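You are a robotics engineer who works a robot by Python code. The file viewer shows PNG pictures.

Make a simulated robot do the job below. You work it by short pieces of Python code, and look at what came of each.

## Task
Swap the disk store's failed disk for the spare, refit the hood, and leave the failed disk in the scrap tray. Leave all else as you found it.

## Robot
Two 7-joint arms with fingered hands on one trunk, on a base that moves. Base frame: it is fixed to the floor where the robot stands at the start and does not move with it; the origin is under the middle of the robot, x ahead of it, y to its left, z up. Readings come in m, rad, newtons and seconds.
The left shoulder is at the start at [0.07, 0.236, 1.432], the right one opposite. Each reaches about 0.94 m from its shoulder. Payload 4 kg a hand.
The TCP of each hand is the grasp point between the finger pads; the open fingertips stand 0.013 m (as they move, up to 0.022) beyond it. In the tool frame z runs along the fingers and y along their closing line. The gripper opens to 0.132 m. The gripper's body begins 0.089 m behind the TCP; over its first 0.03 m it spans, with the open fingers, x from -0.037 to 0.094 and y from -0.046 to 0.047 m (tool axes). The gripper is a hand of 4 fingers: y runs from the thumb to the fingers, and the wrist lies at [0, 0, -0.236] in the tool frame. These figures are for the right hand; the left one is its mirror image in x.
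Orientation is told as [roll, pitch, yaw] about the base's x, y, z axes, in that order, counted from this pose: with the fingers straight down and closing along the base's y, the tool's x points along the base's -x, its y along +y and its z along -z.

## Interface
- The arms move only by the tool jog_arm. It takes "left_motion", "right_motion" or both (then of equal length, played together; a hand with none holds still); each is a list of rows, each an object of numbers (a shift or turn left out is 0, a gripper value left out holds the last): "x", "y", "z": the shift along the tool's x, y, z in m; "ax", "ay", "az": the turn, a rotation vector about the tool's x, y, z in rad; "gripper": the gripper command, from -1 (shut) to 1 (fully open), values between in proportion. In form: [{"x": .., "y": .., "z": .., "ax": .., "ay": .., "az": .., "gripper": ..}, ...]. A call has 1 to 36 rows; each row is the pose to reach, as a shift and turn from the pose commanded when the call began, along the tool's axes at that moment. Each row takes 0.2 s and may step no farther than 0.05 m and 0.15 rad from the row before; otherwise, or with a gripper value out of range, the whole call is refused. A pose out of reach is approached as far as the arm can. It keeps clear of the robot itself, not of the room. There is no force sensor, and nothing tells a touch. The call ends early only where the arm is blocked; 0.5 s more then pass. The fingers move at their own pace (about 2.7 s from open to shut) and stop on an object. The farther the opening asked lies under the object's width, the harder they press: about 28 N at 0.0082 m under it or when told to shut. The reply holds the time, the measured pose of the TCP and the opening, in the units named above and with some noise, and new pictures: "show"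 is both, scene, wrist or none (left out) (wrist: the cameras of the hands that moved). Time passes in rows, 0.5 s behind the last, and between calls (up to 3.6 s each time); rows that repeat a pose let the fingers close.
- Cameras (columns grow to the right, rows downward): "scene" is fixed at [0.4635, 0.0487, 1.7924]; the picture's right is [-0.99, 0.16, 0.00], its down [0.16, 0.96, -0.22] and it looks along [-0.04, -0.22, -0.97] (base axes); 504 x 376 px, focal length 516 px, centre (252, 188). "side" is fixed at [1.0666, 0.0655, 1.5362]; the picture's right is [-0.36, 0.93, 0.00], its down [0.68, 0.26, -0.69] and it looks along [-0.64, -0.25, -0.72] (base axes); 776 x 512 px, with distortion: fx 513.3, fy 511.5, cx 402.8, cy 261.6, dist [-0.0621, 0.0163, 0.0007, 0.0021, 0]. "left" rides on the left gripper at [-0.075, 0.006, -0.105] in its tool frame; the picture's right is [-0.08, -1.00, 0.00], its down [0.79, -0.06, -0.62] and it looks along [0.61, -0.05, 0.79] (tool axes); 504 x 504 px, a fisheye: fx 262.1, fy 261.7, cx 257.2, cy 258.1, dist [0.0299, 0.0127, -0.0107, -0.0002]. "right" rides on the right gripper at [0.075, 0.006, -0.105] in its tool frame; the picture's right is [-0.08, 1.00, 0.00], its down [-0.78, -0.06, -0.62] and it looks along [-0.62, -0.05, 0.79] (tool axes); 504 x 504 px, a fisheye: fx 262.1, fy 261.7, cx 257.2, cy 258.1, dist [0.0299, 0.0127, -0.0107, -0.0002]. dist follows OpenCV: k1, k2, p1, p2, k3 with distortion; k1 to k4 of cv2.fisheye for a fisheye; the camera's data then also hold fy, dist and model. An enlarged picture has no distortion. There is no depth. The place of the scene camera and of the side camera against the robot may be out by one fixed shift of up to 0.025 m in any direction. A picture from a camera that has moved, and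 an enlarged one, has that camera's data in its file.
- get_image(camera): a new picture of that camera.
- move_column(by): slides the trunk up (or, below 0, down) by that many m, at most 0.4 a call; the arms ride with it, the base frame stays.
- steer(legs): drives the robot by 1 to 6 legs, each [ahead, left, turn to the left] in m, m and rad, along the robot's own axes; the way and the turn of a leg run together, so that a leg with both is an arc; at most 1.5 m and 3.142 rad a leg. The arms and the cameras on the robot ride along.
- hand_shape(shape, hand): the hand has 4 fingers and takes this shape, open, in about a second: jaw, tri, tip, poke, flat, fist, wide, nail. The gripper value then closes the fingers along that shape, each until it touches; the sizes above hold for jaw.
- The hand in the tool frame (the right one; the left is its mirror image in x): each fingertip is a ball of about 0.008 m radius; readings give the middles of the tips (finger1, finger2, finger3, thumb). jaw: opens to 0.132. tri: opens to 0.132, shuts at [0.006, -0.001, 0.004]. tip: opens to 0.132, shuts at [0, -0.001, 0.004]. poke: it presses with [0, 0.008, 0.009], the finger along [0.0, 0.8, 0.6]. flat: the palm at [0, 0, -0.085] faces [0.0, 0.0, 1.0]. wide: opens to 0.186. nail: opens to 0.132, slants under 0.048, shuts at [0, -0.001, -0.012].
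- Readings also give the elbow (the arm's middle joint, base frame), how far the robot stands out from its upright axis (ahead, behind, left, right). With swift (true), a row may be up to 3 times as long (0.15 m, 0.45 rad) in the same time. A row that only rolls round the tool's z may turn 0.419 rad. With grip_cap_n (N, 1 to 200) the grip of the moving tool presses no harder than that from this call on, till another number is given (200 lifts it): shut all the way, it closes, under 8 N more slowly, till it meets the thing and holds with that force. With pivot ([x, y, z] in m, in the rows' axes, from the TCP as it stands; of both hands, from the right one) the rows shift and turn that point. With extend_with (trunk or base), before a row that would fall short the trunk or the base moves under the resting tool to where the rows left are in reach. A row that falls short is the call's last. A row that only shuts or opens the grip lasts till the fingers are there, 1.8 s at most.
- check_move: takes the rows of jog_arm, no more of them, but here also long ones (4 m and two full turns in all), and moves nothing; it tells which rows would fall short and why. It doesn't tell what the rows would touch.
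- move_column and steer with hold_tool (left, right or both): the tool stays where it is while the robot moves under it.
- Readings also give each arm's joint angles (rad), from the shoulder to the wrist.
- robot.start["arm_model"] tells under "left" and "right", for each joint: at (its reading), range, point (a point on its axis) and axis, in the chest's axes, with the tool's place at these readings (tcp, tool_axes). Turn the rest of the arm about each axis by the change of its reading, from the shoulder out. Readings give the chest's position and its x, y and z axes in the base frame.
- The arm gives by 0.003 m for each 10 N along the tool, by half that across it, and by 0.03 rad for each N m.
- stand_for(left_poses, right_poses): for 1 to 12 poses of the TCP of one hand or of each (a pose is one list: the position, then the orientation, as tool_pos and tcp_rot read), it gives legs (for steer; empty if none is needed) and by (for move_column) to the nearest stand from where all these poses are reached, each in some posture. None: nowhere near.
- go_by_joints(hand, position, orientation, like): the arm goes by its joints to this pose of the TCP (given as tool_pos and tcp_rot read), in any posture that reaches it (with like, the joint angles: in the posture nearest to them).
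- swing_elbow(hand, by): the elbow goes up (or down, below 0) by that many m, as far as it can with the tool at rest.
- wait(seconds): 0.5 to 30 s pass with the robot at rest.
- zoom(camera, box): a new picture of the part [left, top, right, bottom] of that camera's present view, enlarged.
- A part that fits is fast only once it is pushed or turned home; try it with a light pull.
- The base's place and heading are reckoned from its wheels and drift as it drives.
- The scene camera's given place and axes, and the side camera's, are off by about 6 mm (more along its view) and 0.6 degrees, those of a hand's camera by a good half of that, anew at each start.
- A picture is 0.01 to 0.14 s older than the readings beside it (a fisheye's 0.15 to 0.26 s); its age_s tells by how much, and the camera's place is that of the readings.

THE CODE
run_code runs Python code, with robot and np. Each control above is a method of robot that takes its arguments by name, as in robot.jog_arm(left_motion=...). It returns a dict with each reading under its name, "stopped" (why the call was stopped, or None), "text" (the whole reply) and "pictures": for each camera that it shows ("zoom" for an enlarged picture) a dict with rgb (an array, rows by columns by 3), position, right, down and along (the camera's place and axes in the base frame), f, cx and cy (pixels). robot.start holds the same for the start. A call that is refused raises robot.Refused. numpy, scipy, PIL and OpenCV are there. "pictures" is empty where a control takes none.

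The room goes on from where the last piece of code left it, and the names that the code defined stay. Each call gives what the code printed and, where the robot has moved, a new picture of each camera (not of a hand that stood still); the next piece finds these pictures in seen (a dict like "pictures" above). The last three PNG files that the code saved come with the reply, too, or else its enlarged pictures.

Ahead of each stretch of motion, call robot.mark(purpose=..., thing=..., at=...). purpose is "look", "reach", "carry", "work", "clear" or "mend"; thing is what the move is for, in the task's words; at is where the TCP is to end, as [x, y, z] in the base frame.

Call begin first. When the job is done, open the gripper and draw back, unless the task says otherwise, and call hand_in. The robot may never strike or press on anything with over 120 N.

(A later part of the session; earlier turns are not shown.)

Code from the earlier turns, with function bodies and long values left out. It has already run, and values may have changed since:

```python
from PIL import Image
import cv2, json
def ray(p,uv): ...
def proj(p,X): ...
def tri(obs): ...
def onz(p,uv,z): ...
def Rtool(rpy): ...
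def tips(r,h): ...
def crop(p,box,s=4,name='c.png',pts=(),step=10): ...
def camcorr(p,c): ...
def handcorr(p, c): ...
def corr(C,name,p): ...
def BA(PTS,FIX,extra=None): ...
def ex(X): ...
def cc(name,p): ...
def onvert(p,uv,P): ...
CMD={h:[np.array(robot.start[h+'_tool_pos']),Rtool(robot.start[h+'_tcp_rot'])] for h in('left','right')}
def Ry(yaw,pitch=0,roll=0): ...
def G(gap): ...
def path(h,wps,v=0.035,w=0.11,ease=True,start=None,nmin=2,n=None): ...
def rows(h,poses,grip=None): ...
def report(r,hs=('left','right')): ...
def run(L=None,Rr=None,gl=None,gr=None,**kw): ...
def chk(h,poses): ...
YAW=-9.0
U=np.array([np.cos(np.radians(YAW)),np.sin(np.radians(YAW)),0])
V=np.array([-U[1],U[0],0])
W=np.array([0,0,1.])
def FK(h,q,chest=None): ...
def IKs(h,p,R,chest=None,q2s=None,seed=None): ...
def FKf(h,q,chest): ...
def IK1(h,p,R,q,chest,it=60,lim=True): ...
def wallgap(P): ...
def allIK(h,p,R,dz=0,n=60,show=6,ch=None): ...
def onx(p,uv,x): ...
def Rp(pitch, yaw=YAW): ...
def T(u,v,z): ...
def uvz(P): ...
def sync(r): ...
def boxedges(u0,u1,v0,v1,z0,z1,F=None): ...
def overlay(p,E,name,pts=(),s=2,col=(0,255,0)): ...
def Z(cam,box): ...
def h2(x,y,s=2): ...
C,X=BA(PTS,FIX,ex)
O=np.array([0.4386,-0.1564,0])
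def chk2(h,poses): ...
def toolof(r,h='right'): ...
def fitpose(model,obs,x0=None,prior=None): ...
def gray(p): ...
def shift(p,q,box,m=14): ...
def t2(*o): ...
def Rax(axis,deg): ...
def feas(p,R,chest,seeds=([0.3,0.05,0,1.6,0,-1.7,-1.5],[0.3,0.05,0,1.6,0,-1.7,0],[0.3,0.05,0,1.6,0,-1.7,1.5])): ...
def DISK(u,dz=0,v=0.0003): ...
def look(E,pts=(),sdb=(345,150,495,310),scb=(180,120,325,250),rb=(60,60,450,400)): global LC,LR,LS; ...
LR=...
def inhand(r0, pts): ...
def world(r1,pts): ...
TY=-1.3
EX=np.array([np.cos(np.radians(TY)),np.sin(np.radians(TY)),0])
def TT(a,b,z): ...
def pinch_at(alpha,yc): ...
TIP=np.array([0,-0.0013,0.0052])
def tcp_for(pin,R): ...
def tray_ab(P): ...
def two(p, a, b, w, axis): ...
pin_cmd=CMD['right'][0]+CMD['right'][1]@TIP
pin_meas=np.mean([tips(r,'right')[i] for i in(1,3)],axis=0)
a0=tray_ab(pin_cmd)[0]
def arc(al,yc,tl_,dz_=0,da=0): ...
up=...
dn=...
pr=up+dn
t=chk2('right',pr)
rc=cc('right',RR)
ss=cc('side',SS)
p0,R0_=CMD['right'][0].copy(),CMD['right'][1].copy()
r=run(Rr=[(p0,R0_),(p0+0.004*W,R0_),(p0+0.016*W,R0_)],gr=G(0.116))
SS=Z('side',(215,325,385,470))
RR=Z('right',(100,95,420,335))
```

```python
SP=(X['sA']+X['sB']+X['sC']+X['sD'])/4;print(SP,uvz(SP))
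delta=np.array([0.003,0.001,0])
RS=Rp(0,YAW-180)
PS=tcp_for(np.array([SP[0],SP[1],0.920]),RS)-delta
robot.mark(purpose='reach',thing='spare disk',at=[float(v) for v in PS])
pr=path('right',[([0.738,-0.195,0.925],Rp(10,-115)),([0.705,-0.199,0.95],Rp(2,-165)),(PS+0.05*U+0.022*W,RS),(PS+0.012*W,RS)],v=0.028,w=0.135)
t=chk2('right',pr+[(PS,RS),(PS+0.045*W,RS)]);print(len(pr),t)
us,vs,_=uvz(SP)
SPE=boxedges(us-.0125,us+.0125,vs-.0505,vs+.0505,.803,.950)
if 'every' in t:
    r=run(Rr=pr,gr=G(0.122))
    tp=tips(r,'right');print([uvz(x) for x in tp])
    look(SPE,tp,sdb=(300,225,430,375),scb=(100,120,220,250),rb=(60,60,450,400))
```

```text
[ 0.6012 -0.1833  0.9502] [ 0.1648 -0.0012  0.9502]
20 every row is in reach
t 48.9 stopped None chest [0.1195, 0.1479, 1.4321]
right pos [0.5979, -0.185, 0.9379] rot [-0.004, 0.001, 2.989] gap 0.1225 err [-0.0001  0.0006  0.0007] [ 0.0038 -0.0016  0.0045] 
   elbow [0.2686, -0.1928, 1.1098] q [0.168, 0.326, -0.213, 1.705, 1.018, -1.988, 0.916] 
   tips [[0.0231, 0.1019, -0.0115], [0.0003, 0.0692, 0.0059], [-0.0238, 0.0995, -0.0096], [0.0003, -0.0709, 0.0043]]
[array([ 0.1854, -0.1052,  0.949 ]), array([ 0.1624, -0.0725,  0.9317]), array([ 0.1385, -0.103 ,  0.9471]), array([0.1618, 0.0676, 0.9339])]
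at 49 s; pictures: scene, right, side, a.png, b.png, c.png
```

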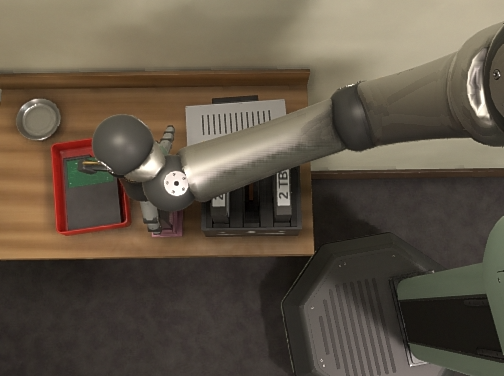

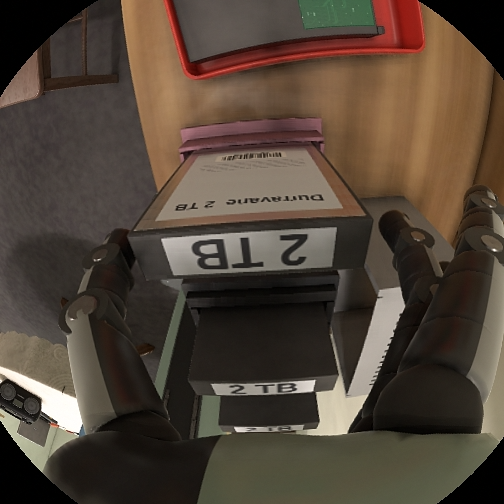

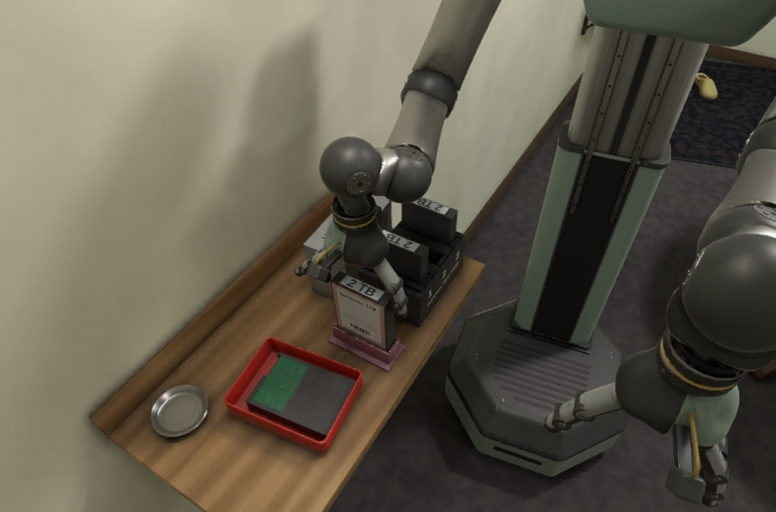

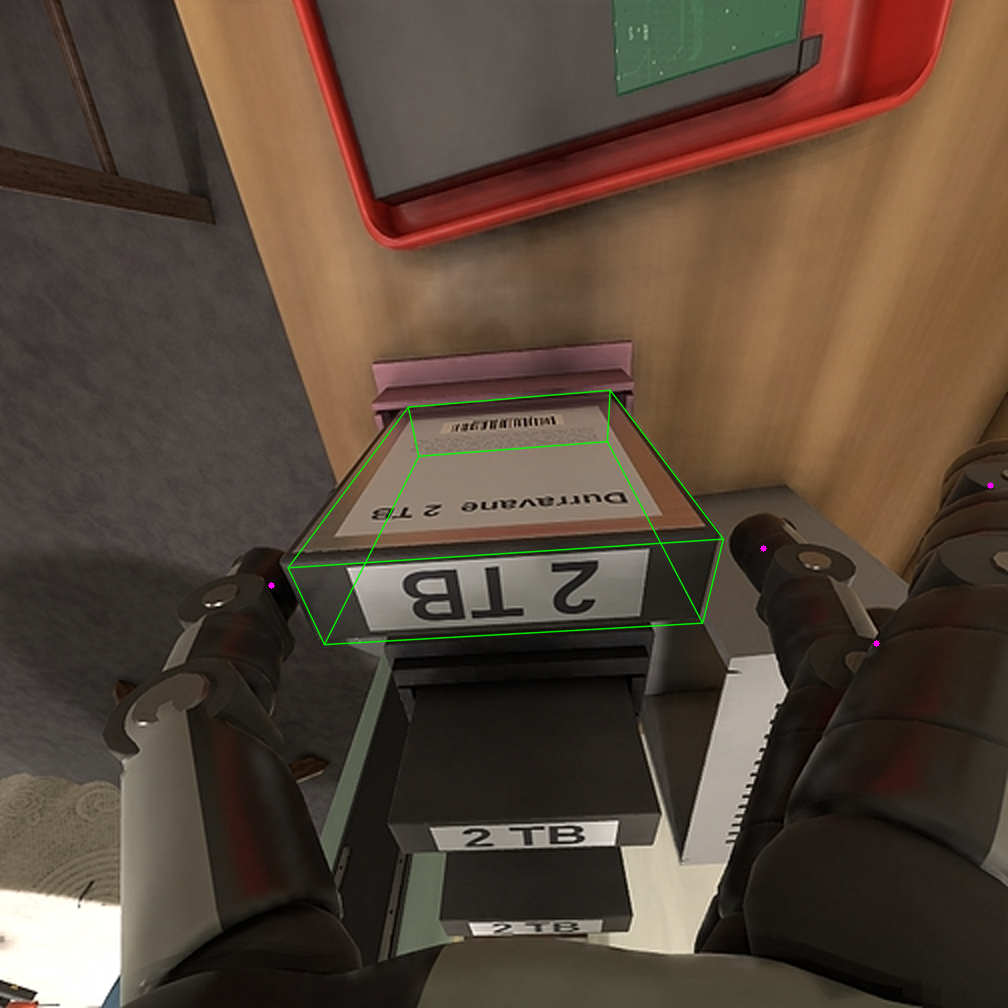

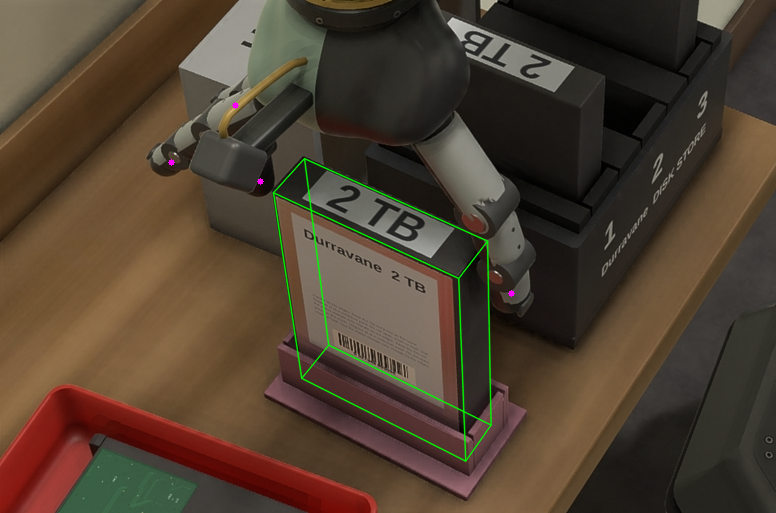

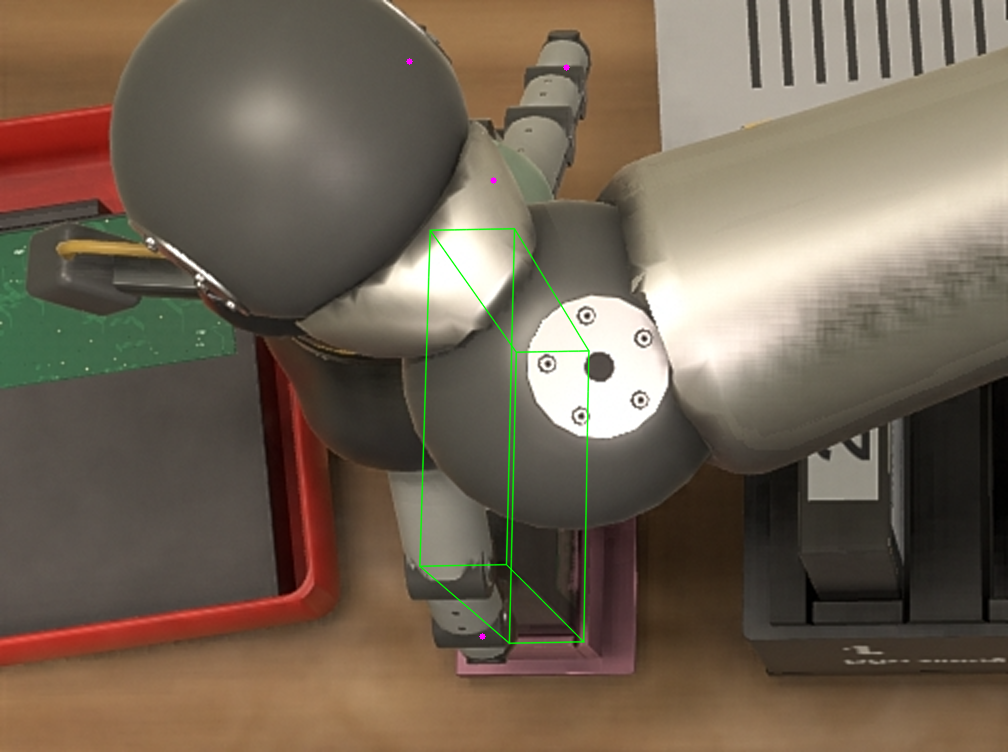

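```python
PS=PS+0.0012*U+0.0008*V
r=run(Rr=[(PS+z*W,RS) for z in(0.006,0.001,0,0)],gr=[G(0.118),G(0.114),G(0.112),-1])
G3=dict(r=r,LR=Z('right',(60,60,450,400)),LS=Z('side',(300,225,430,375)))
print([uvz(x) for x in tips(r,'right')])
if 0.09<r['right_finger_gap']<0.105:
    robot.mark(purpose='carry',thing='spare disk',at=[float(v) for v in T(0,0,0.937)])
    pr=[(PS+z*W,RS) for z in (0.004,0.012,0.024,0.036,0.044,0.047)]
    t=chk2('right',pr);print(t)
    r=run(Rr=pr)
    SE=[inhand(G3['r'],e) for e in SPE]
    tp=tips(r,'right');print([uvz(x) for x in tp])
    look([world(r,e) for e in SE],tp,sdb=(300,215,430,375),scb=(100,120,220,250),rb=(60,60,450,400))
    print('in-hand shift px',shift(G3['LR'],LR,(170,240,340,320)))
```

```text
t 50.6 stopped None chest [0.1197, 0.1483, 1.4321]
right pos [0.5995, -0.1869, 0.926] rot [-0.002, 0.003, 2.989] gap 0.0984 err [ 0.0002 -0.0019  0.0008] [ 0.0015 -0.0033  0.0045] 
   elbow [0.272, -0.1817, 1.1078] q [0.166, 0.298, -0.197, 1.67, 1.021, -1.95, 0.89] 
   tips [[0.0233, 0.0897, -0.0019], [0.0003, 0.0549, 0.0061], [-0.0229, 0.0911, -0.0033], [-0.0002, -0.057, 0.0035]]
[array([ 0.1874, -0.0946,  0.9278]), array([ 0.1643, -0.0598,  0.9198]), array([ 0.1412, -0.0962,  0.929 ]), array([0.1632, 0.0521, 0.9226])]
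every row is in reach
t 52.2 stopped None chest [0.1197, 0.147, 1.4311]
right pos [0.6007, -0.1856, 0.9736] rot [-0.004, 0.001, 2.989] gap 0.1027 err [ 0.0014 -0.0006  0.0014] [ 0.0038 -0.0016  0.0045] 
   elbow [0.2604, -0.1589, 1.0995] q [0.136, 0.208, 0.003, 1.833, 0.501, -2.014, 1.234] 
   tips [[0.0235, 0.078, 0.0029], [-0.0003, 0.0545, 0.0071], [-0.0226, 0.0783, 0.0034], [0.0004, -0.0582, 0.0037]]
[array([ 0.1885, -0.0814,  0.9704]), array([ 0.1646, -0.058 ,  0.9663]), array([ 0.1424, -0.0819,  0.9699]), array([0.1648, 0.0547, 0.9701])]
in-hand shift px (np.float32(-0.90502656), np.float32(0.022439532), 0.9694679379463196)
at 52 s; pictures: scene, right, side, a.png, b.png, c.png
```

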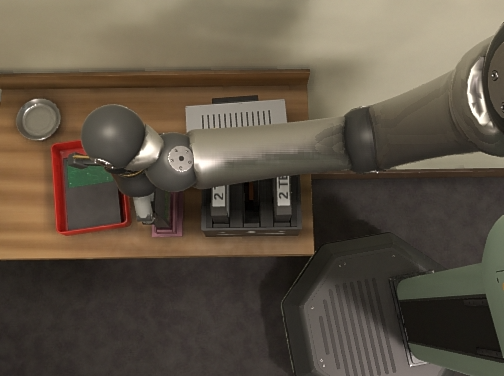

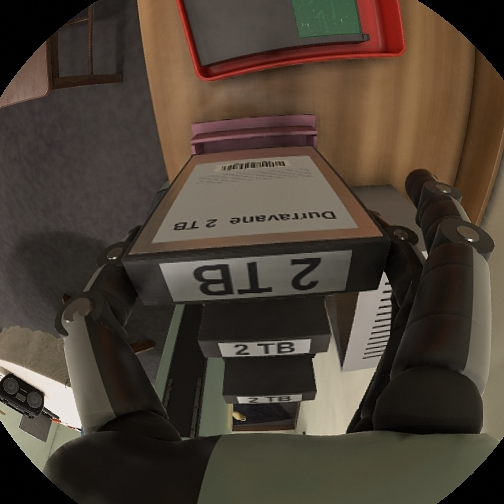

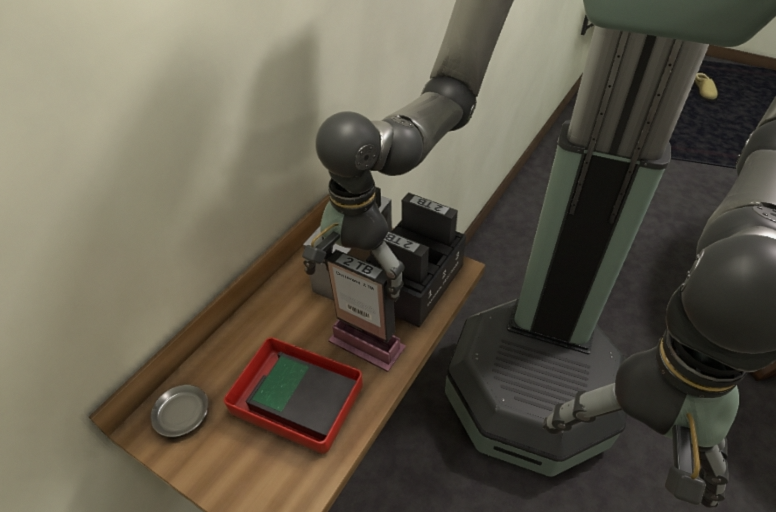

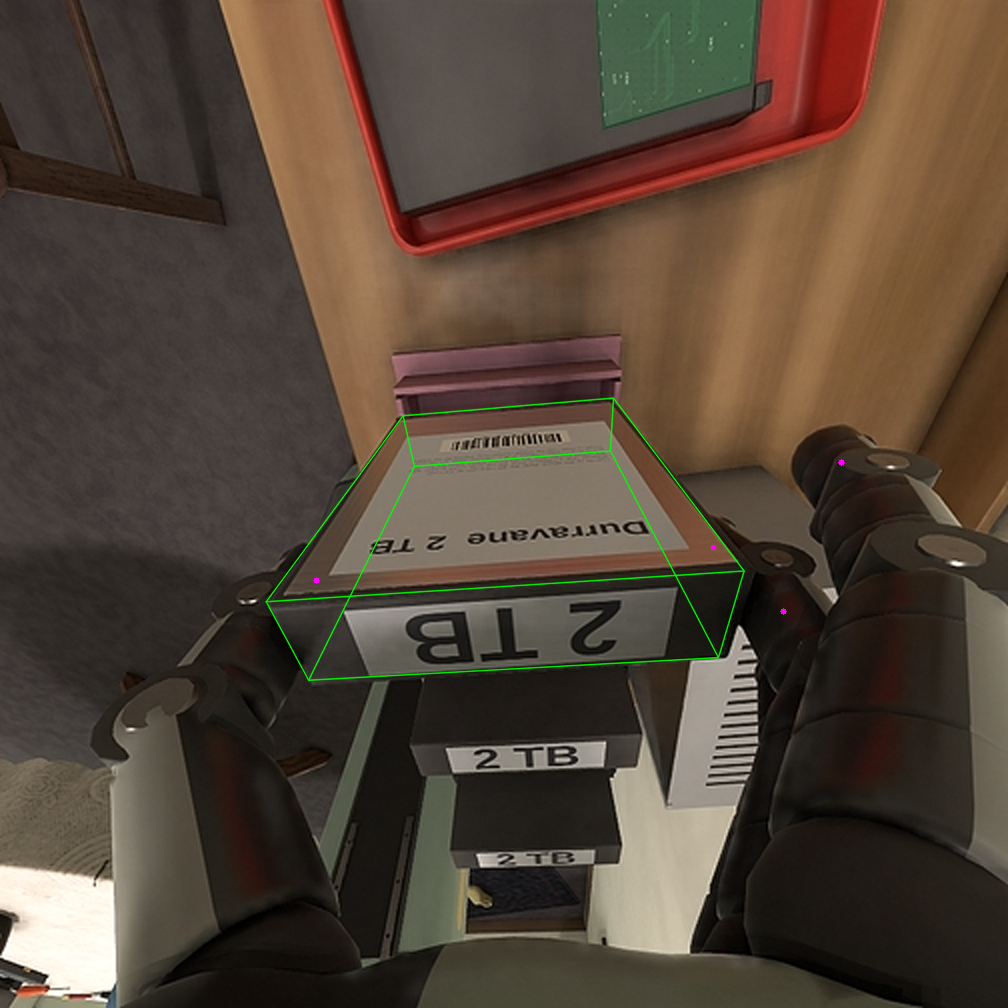

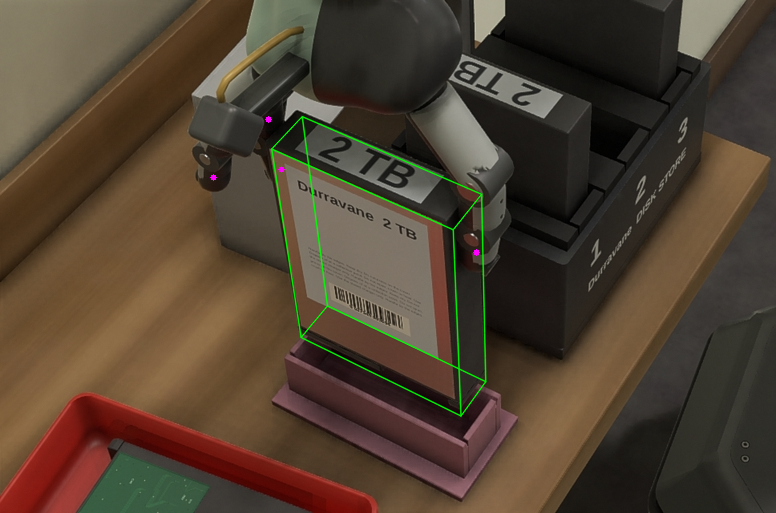

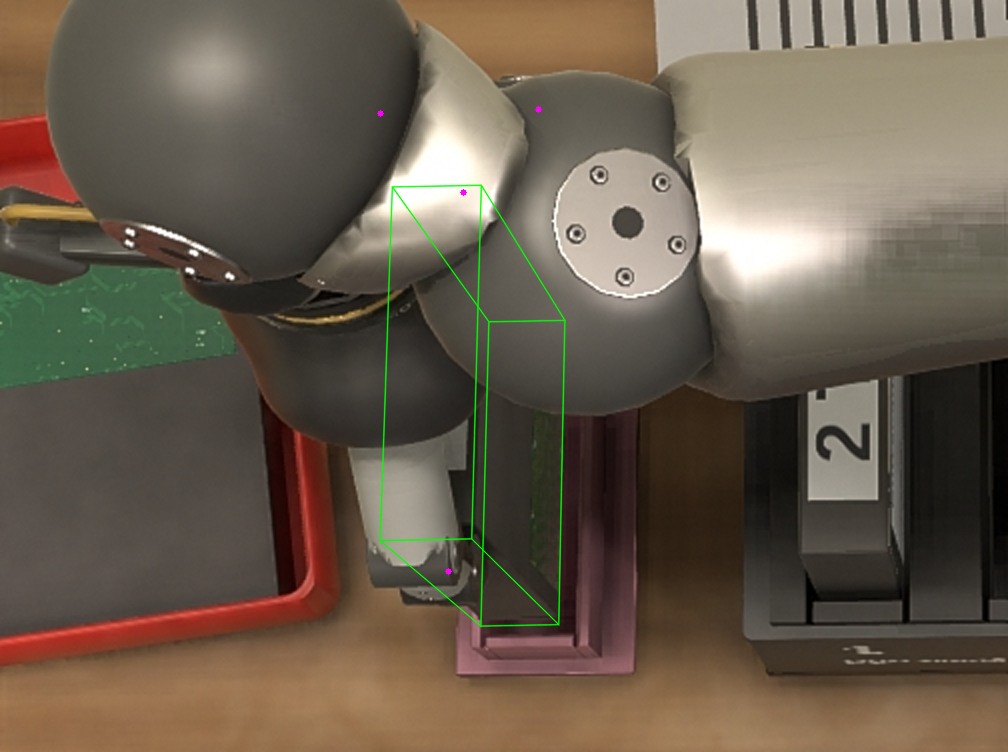

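```python
r=robot.steer(legs=[[-0.21,0,0]],hold_tool='right')
print(r['stopped'],r['robot x, y, heading'])
report(r)
sync(r)
tp=tips(r,'right');print([uvz(x) for x in tp])
look([world(r,e) for e in SE],tp,sdb=(300,215,430,375),scb=(100,120,220,250),rb=(60,60,450,400))
print('in-hand shift px',shift(G3['LR'],LR,(170,240,340,320)))
```

```text
None [-0.0971, 0.1468, 0.002]
t 57.1 stopped None chest [-0.087, 0.1479, 1.4316]
left pos [0.5763, 0.1966, 1.0643] rot [0.001, 0.004, -0.002] gap 0.1317 err [-0.2087  0.0012 -0.0022] [0.    0.002 0.001] 
   elbow [0.2371, 0.3038, 1.2157] q [0.792, -0.215, -0.237, 1.094, 0.063, -1.908, 1.829] 
   tips [[-0.0229, 0.0738, 0.0051], [0.0002, 0.0732, 0.0054], [0.0235, 0.0746, 0.005], [-0.0005, -0.0764, 0.0039]]
right pos [0.6015, -0.1842, 0.9723] rot [-0.004, 0.001, 2.989] gap 0.1027 err [0.0022 0.0008 0.0001] [ 0.0038 -0.0016  0.0045] 
   elbow [0.2444, -0.1204, 1.2132] q [0.799, 0.091, 0.047, 0.852, 0.393, -1.655, 1.234] 
   tips [[0.0235, 0.078, 0.0029], [-0.0003, 0.0545, 0.0071], [-0.0226, 0.0783, 0.0034], [0.0004, -0.0582, 0.0037]]
[array([ 0.1891, -0.0799,  0.9691]), array([ 0.1652, -0.0564,  0.965 ]), array([ 0.143 , -0.0804,  0.9686]), array([0.1654, 0.0562, 0.9688])]
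in-hand shift px (np.float32(-0.8059013), np.float32(-0.12720925), 0.7576788663864136)
at 57 s; pictures: scene, left, side, a.png, b.png, c.png
```

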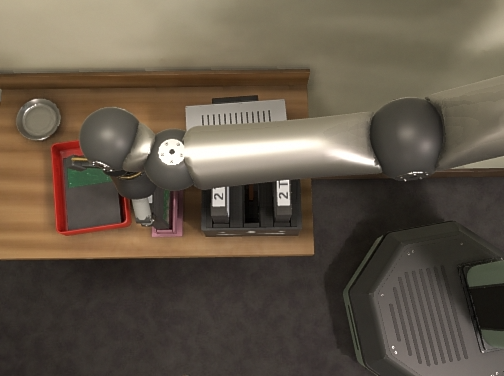

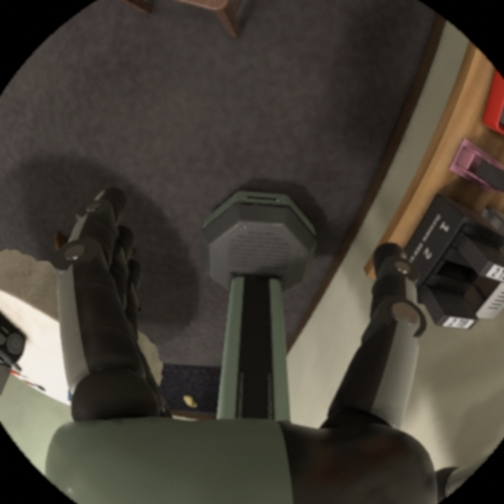

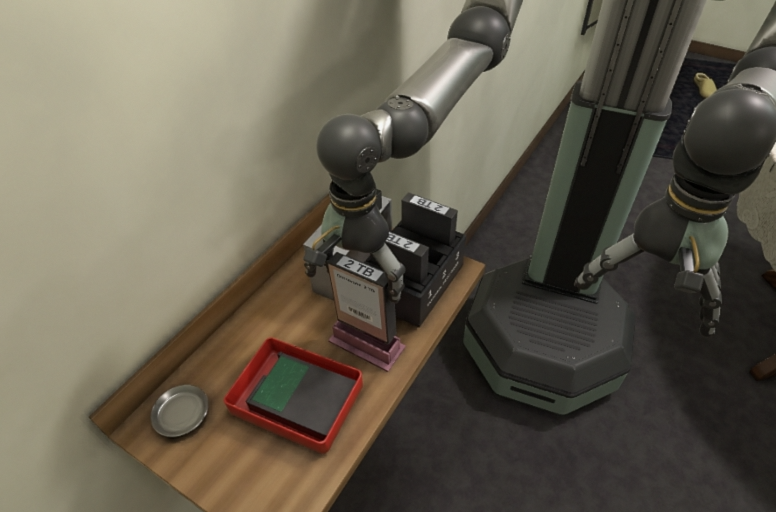

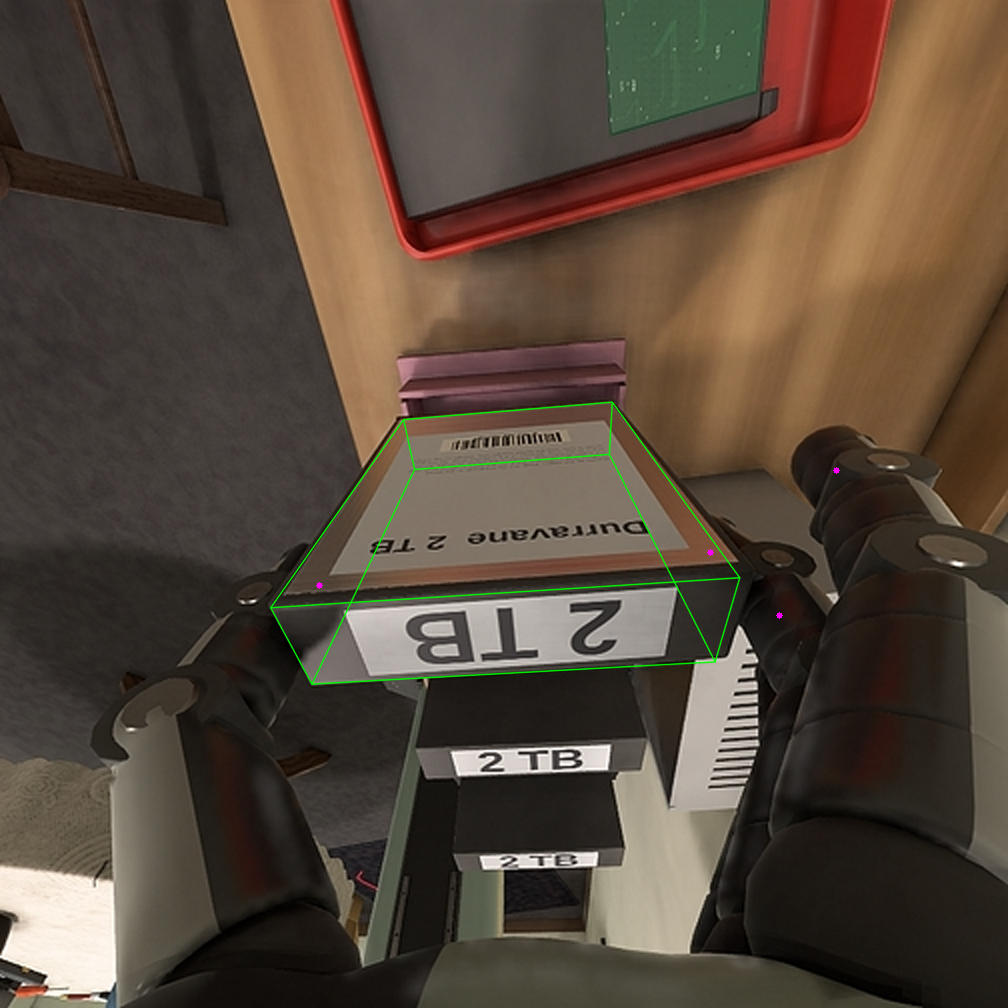

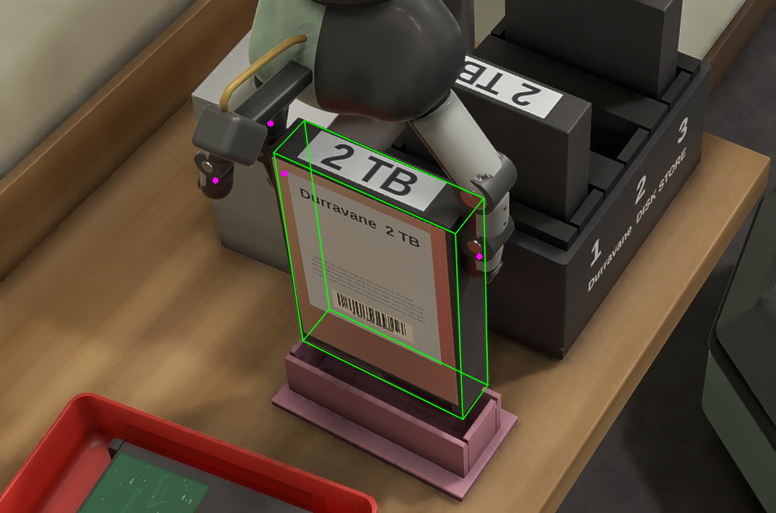

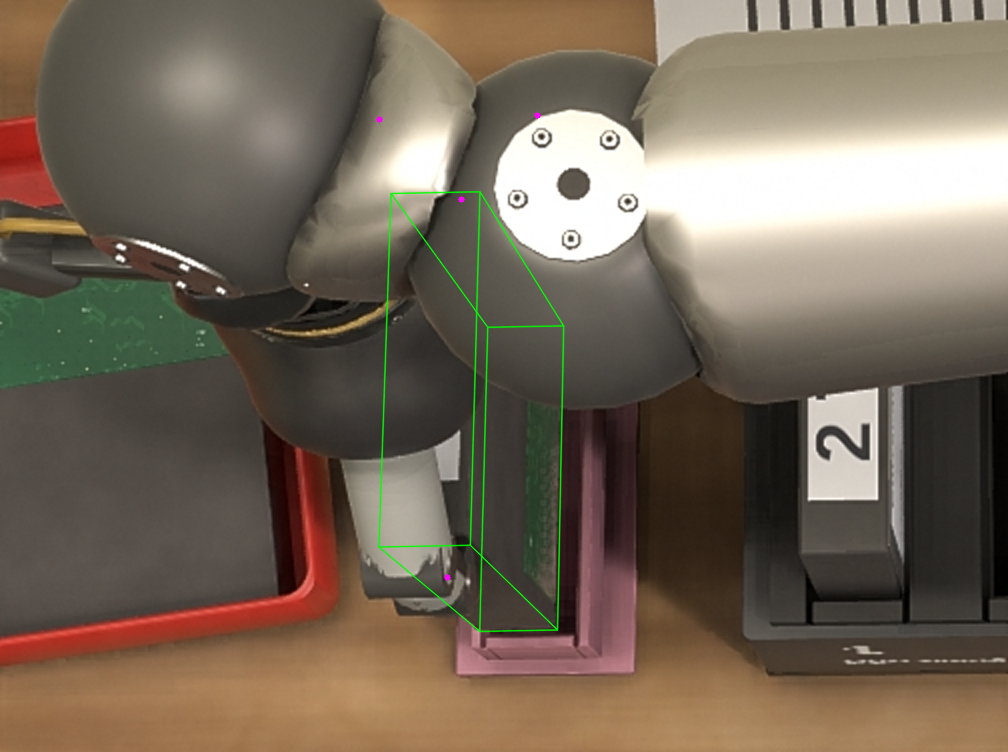

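```python
p0=CMD['right'][0].copy();R0_=CMD['right'][1].copy()
p1=np.array([O[0]+0.155,O[1]+0.0013,1.100])
N=12
sp_=np.minimum(1,np.minimum(np.arange(1,N+1),np.arange(N,0,-1))/2.5);ts=np.cumsum(sp_)/sp_.sum()
yaw0=np.degrees(r['right_tcp_rot'][2])-360
pr=[]
for s in ts:
    pr.append((p0+(p1-p0)*s,Rax(W,(YAW-yaw0)*s)@R0_))
# a row that also shifts may turn at most 0.15 rad
N=25
sp_=np.minimum(1,np.minimum(np.arange(1,N+1),np.arange(N,0,-1))/3.0);ts=np.cumsum(sp_)/sp_.sum()
pr=[(p0+(p1-p0)*s,Rax(W,(YAW-yaw0)*s)@R0_) for s in ts]
print(np.radians(YAW-yaw0)*np.diff(np.r_[0,ts]).max(),rows('right',pr)[-3:])
t=chk2('right',pr);print(t)
```

```text
0.13639589889130882 [{'x': -0.011577483146893861, 'y': -0.026851176693096307, 'z': -0.12205303665053231, 'ax': 0.003000709275490518, 'ay': -0.01200280109348677, 'az': -3.0006842696198315}, {'x': -0.011928315969527, 'y': -0.027664848714099216, 'z': -0.12575161351873038, 'ax': 0.0030916398595962915, 'ay': -0.012366522338743946, 'az': -3.0916140959719476}, {'x': -0.012103732380843571, 'y': -0.028071684724600674, 'z': -0.12760090195282928, 'ax': 0.0031371051516491774, 'ay': -0.012548382961372534, 'az': -3.137079009148006}]
every row is in reach
at 57 s; pictures: scene, side
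```

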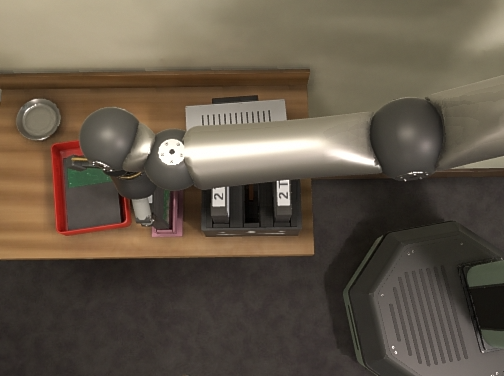

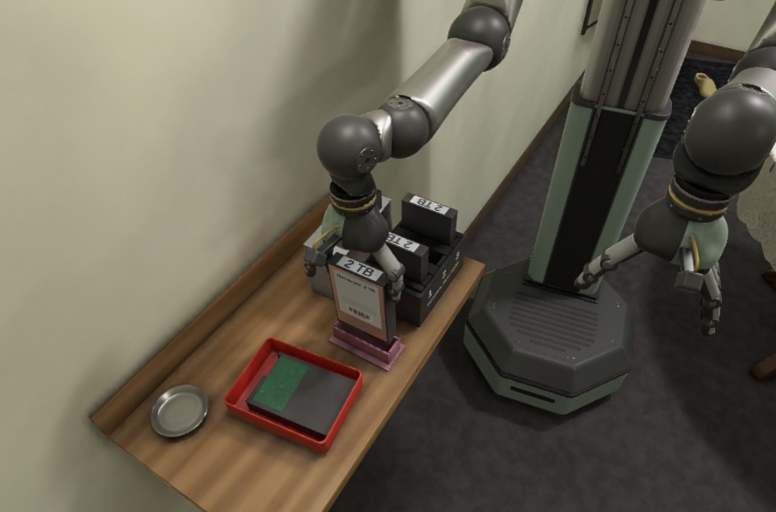

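```python
r=run(Rr=pr)
LR=Z('right',(60,60,450,400));sh=shift(G3['LR'],LR,(170,240,340,320));print('in-hand shift px',sh)
low=min(x[2] for e in SE for x in world(r,e));print('lowest',low)
if low>0.974 and abs(sh[1])<3 and r['stopped'] is None:
    r=robot.steer(legs=[[-0.155,0,0]])
    print(r['stopped'],r['robot x, y, heading']);report(r,['right']);sync(r)
tp=tips(r,'right');print([uvz(x) for x in tp])
look([world(r,e) for e in SE]+DISK(-0.0535)+DISK(0.054),tp,sdb=(350,110,490,310),scb=(190,130,320,245),rb=(100,40,410,340))
```

```text
t 62.6 stopped None chest [-0.0866, 0.1476, 1.4294]
right pos [0.5924, -0.1544, 1.1004] rot [-0.004, -0.003, -0.155] gap 0.1027 err [-0.0012  0.0007  0.0004] [-0.0006 -0.004   0.0021] 
   elbow [0.2576, -0.099, 1.2263] q [0.866, 0.002, 0.333, 1.131, -0.602, -2.033, -1.089] 
   tips [[0.0235, 0.078, 0.0029], [-0.0003, 0.0545, 0.0071], [-0.0226, 0.0783, 0.0034], [0.0004, -0.0582, 0.0037]]
in-hand shift px (np.float32(-0.76697785), np.float32(-0.7858719), 0.8894851803779602)
lowest 0.9772285784663137
None [-0.2471, 0.1488, -0.001]
t 64.5 stopped None chest [-0.2384, 0.148, 1.4317]
right pos [0.4421, -0.1574, 1.0998] rot [-0.003, -0.002, -0.159] gap 0.1027 err [-0.1515 -0.0023 -0.0002] [ 0.0005 -0.0031 -0.0019] 
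   elbow [0.1108, -0.0969, 1.2272] q [0.866, 0.002, 0.333, 1.127, -0.602, -2.03, -1.086] 
   tips [[0.0235, 0.078, 0.0029], [-0.0003, 0.0545, 0.0071], [-0.0226, 0.0783, 0.0034], [0.0004, -0.0582, 0.0037]]
[array([-0.0197,  0.0776,  1.0966]), array([0.004 , 0.054 , 1.0925]), array([0.0264, 0.0778, 1.0962]), array([ 0.0031, -0.0587,  1.0963])]
at 65 s; pictures: scene, right, left, side, a.png, b.png, c.png
```

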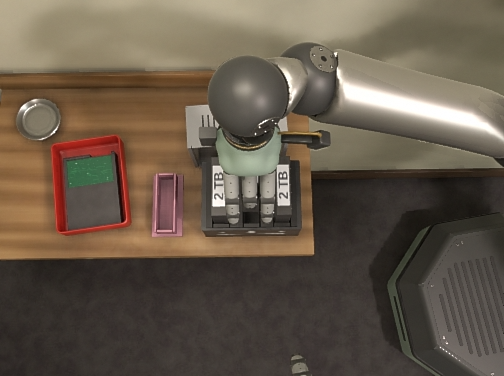

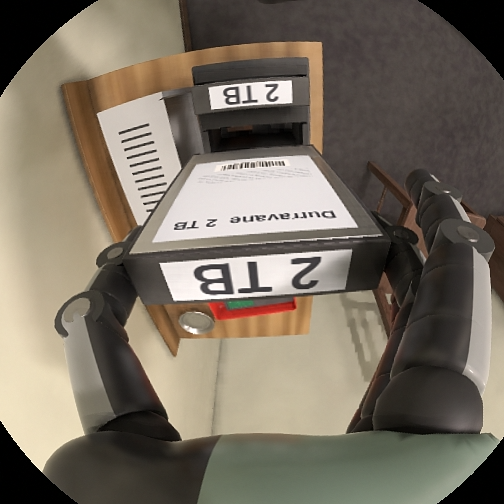

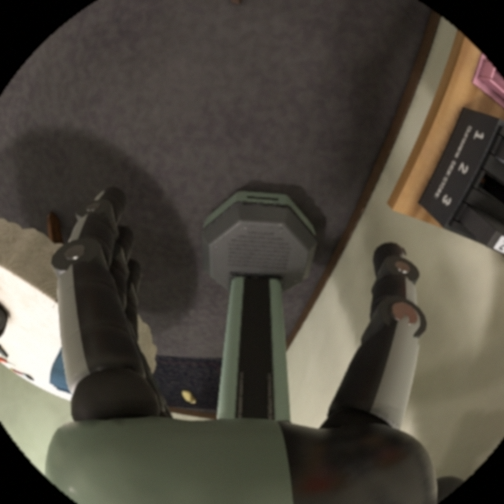

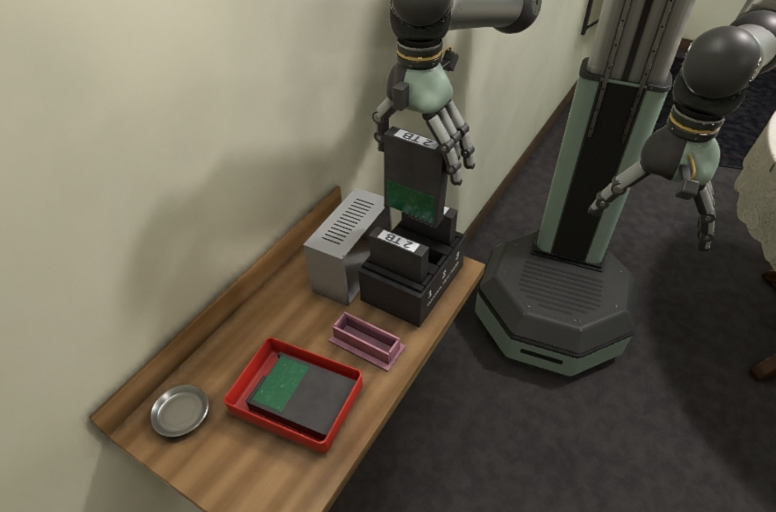

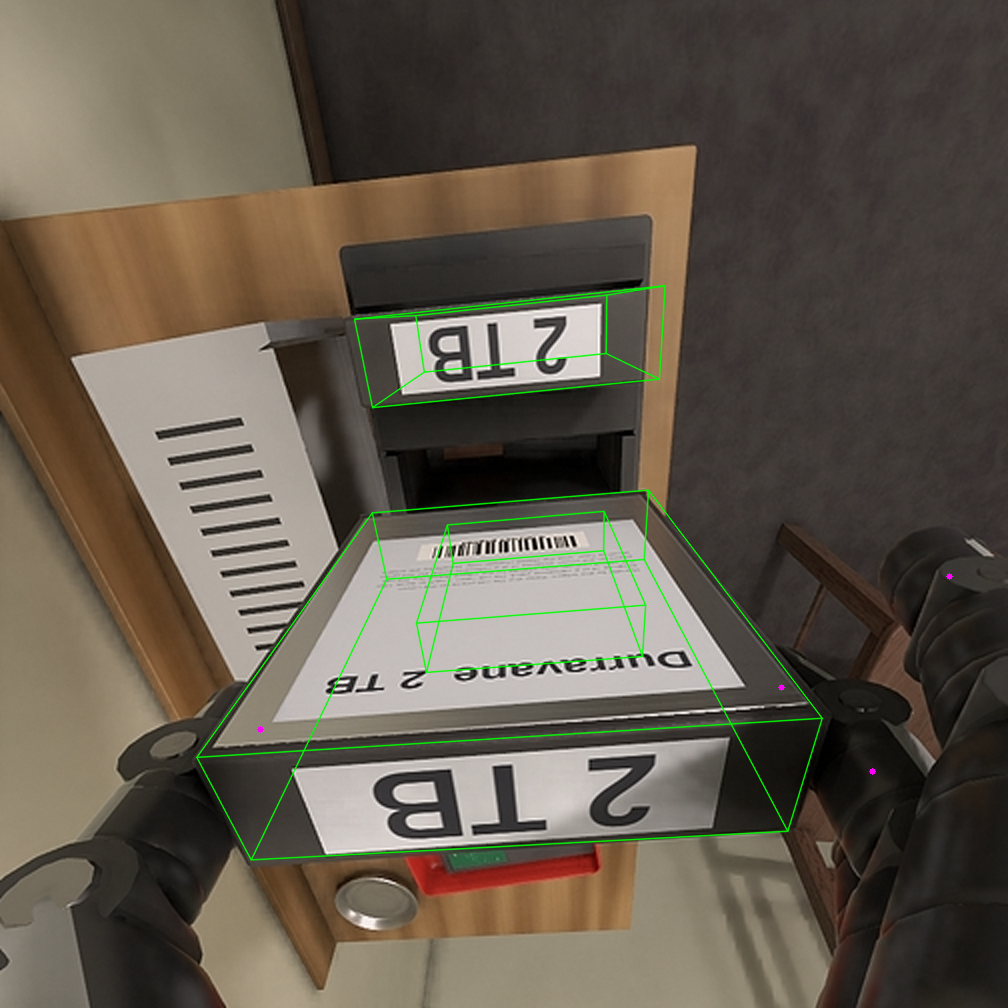

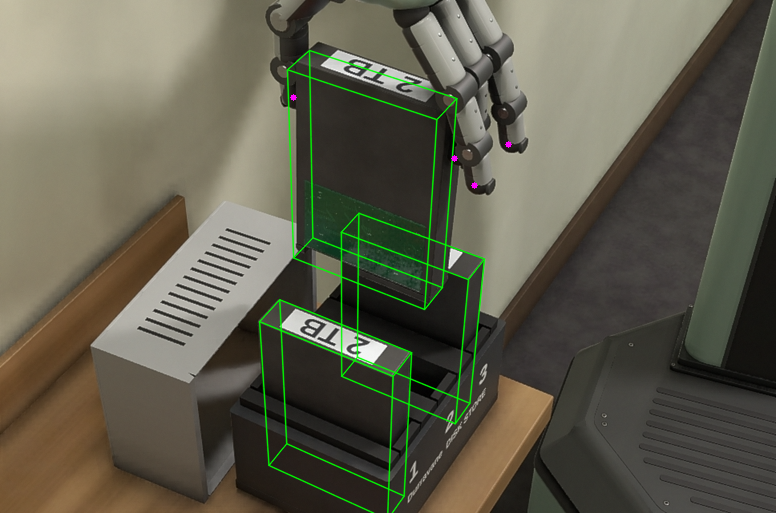

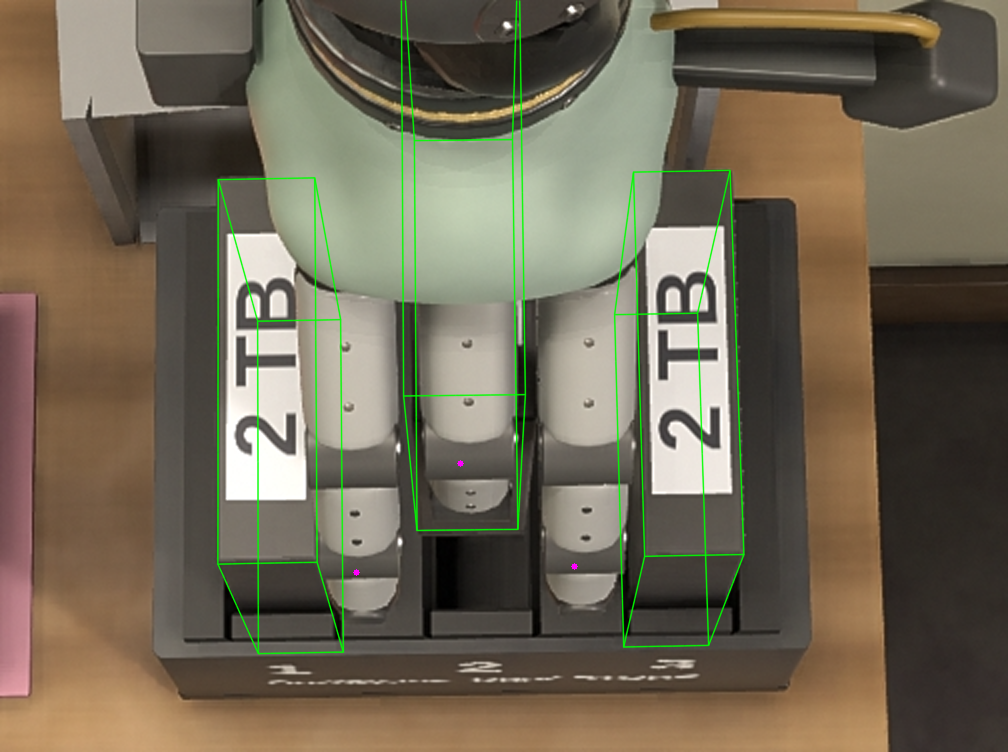

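```python
RI=Rp(0)
PI=CMD['right'][0]-0.002*U;PI[2]=1.024
pr=path('right',[(PI+0.03*W,RI),(PI,RI)],v=0.022)
r=run(Rr=pr)
tp=tips(r,'right');print([uvz(x) for x in tp])
EE=[world(r,e) for e in SE]
print([uvz(x) for e in EE[:3] for x in e])
def bright(p,name,g=0.55,s=2): Image.fromarray(cv2.resize(np.clip((p['rgb']/255.)**g*255,0,255).astype(np.uint8),None,fx=s,fy=s,interpolation=cv2.INTER_CUBIC)).save(name)
LR=Z('right',(175,70,335,200));LS=Z('side',(370,160,480,285));LC=Z('scene',(209,175,295,240))
bright(LR,'a.png');bright(LS,'b.png');bright(LC,'c.png')
```

```text
t 66.7 stopped None chest [-0.2362, 0.1478, 1.43]
right pos [0.4409, -0.1553, 1.0247] rot [-0.003, 0.0, -0.159] gap 0.1028 err [0.0008 0.0018 0.0007] [-0.003   0.0005 -0.0019] 
   elbow [0.0952, -0.1132, 1.2076] q [0.782, 0.045, 0.271, 1.045, -0.607, -1.857, -1.052] 
   tips [[0.0235, 0.078, 0.0029], [-0.0003, 0.0545, 0.0071], [-0.0226, 0.0783, 0.0034], [0.0004, -0.0582, 0.0037]]
[array([-0.0213,  0.0795,  1.0216]), array([0.0025, 0.0559, 1.0174]), array([0.0248, 0.0797, 1.0211]), array([ 0.0016, -0.0568,  1.0212])]
[array([0.0142, 0.048 , 0.9017]), array([0.0137, 0.0481, 1.0487]), array([0.0142, 0.048 , 0.9017]), array([ 0.0135, -0.053 ,  0.9018]), array([0.0142, 0.048 , 0.9017]), array([-0.0108,  0.0481,  0.9016])]
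at 67 s; pictures: scene, right, side, a.png, b.png, c.png
```

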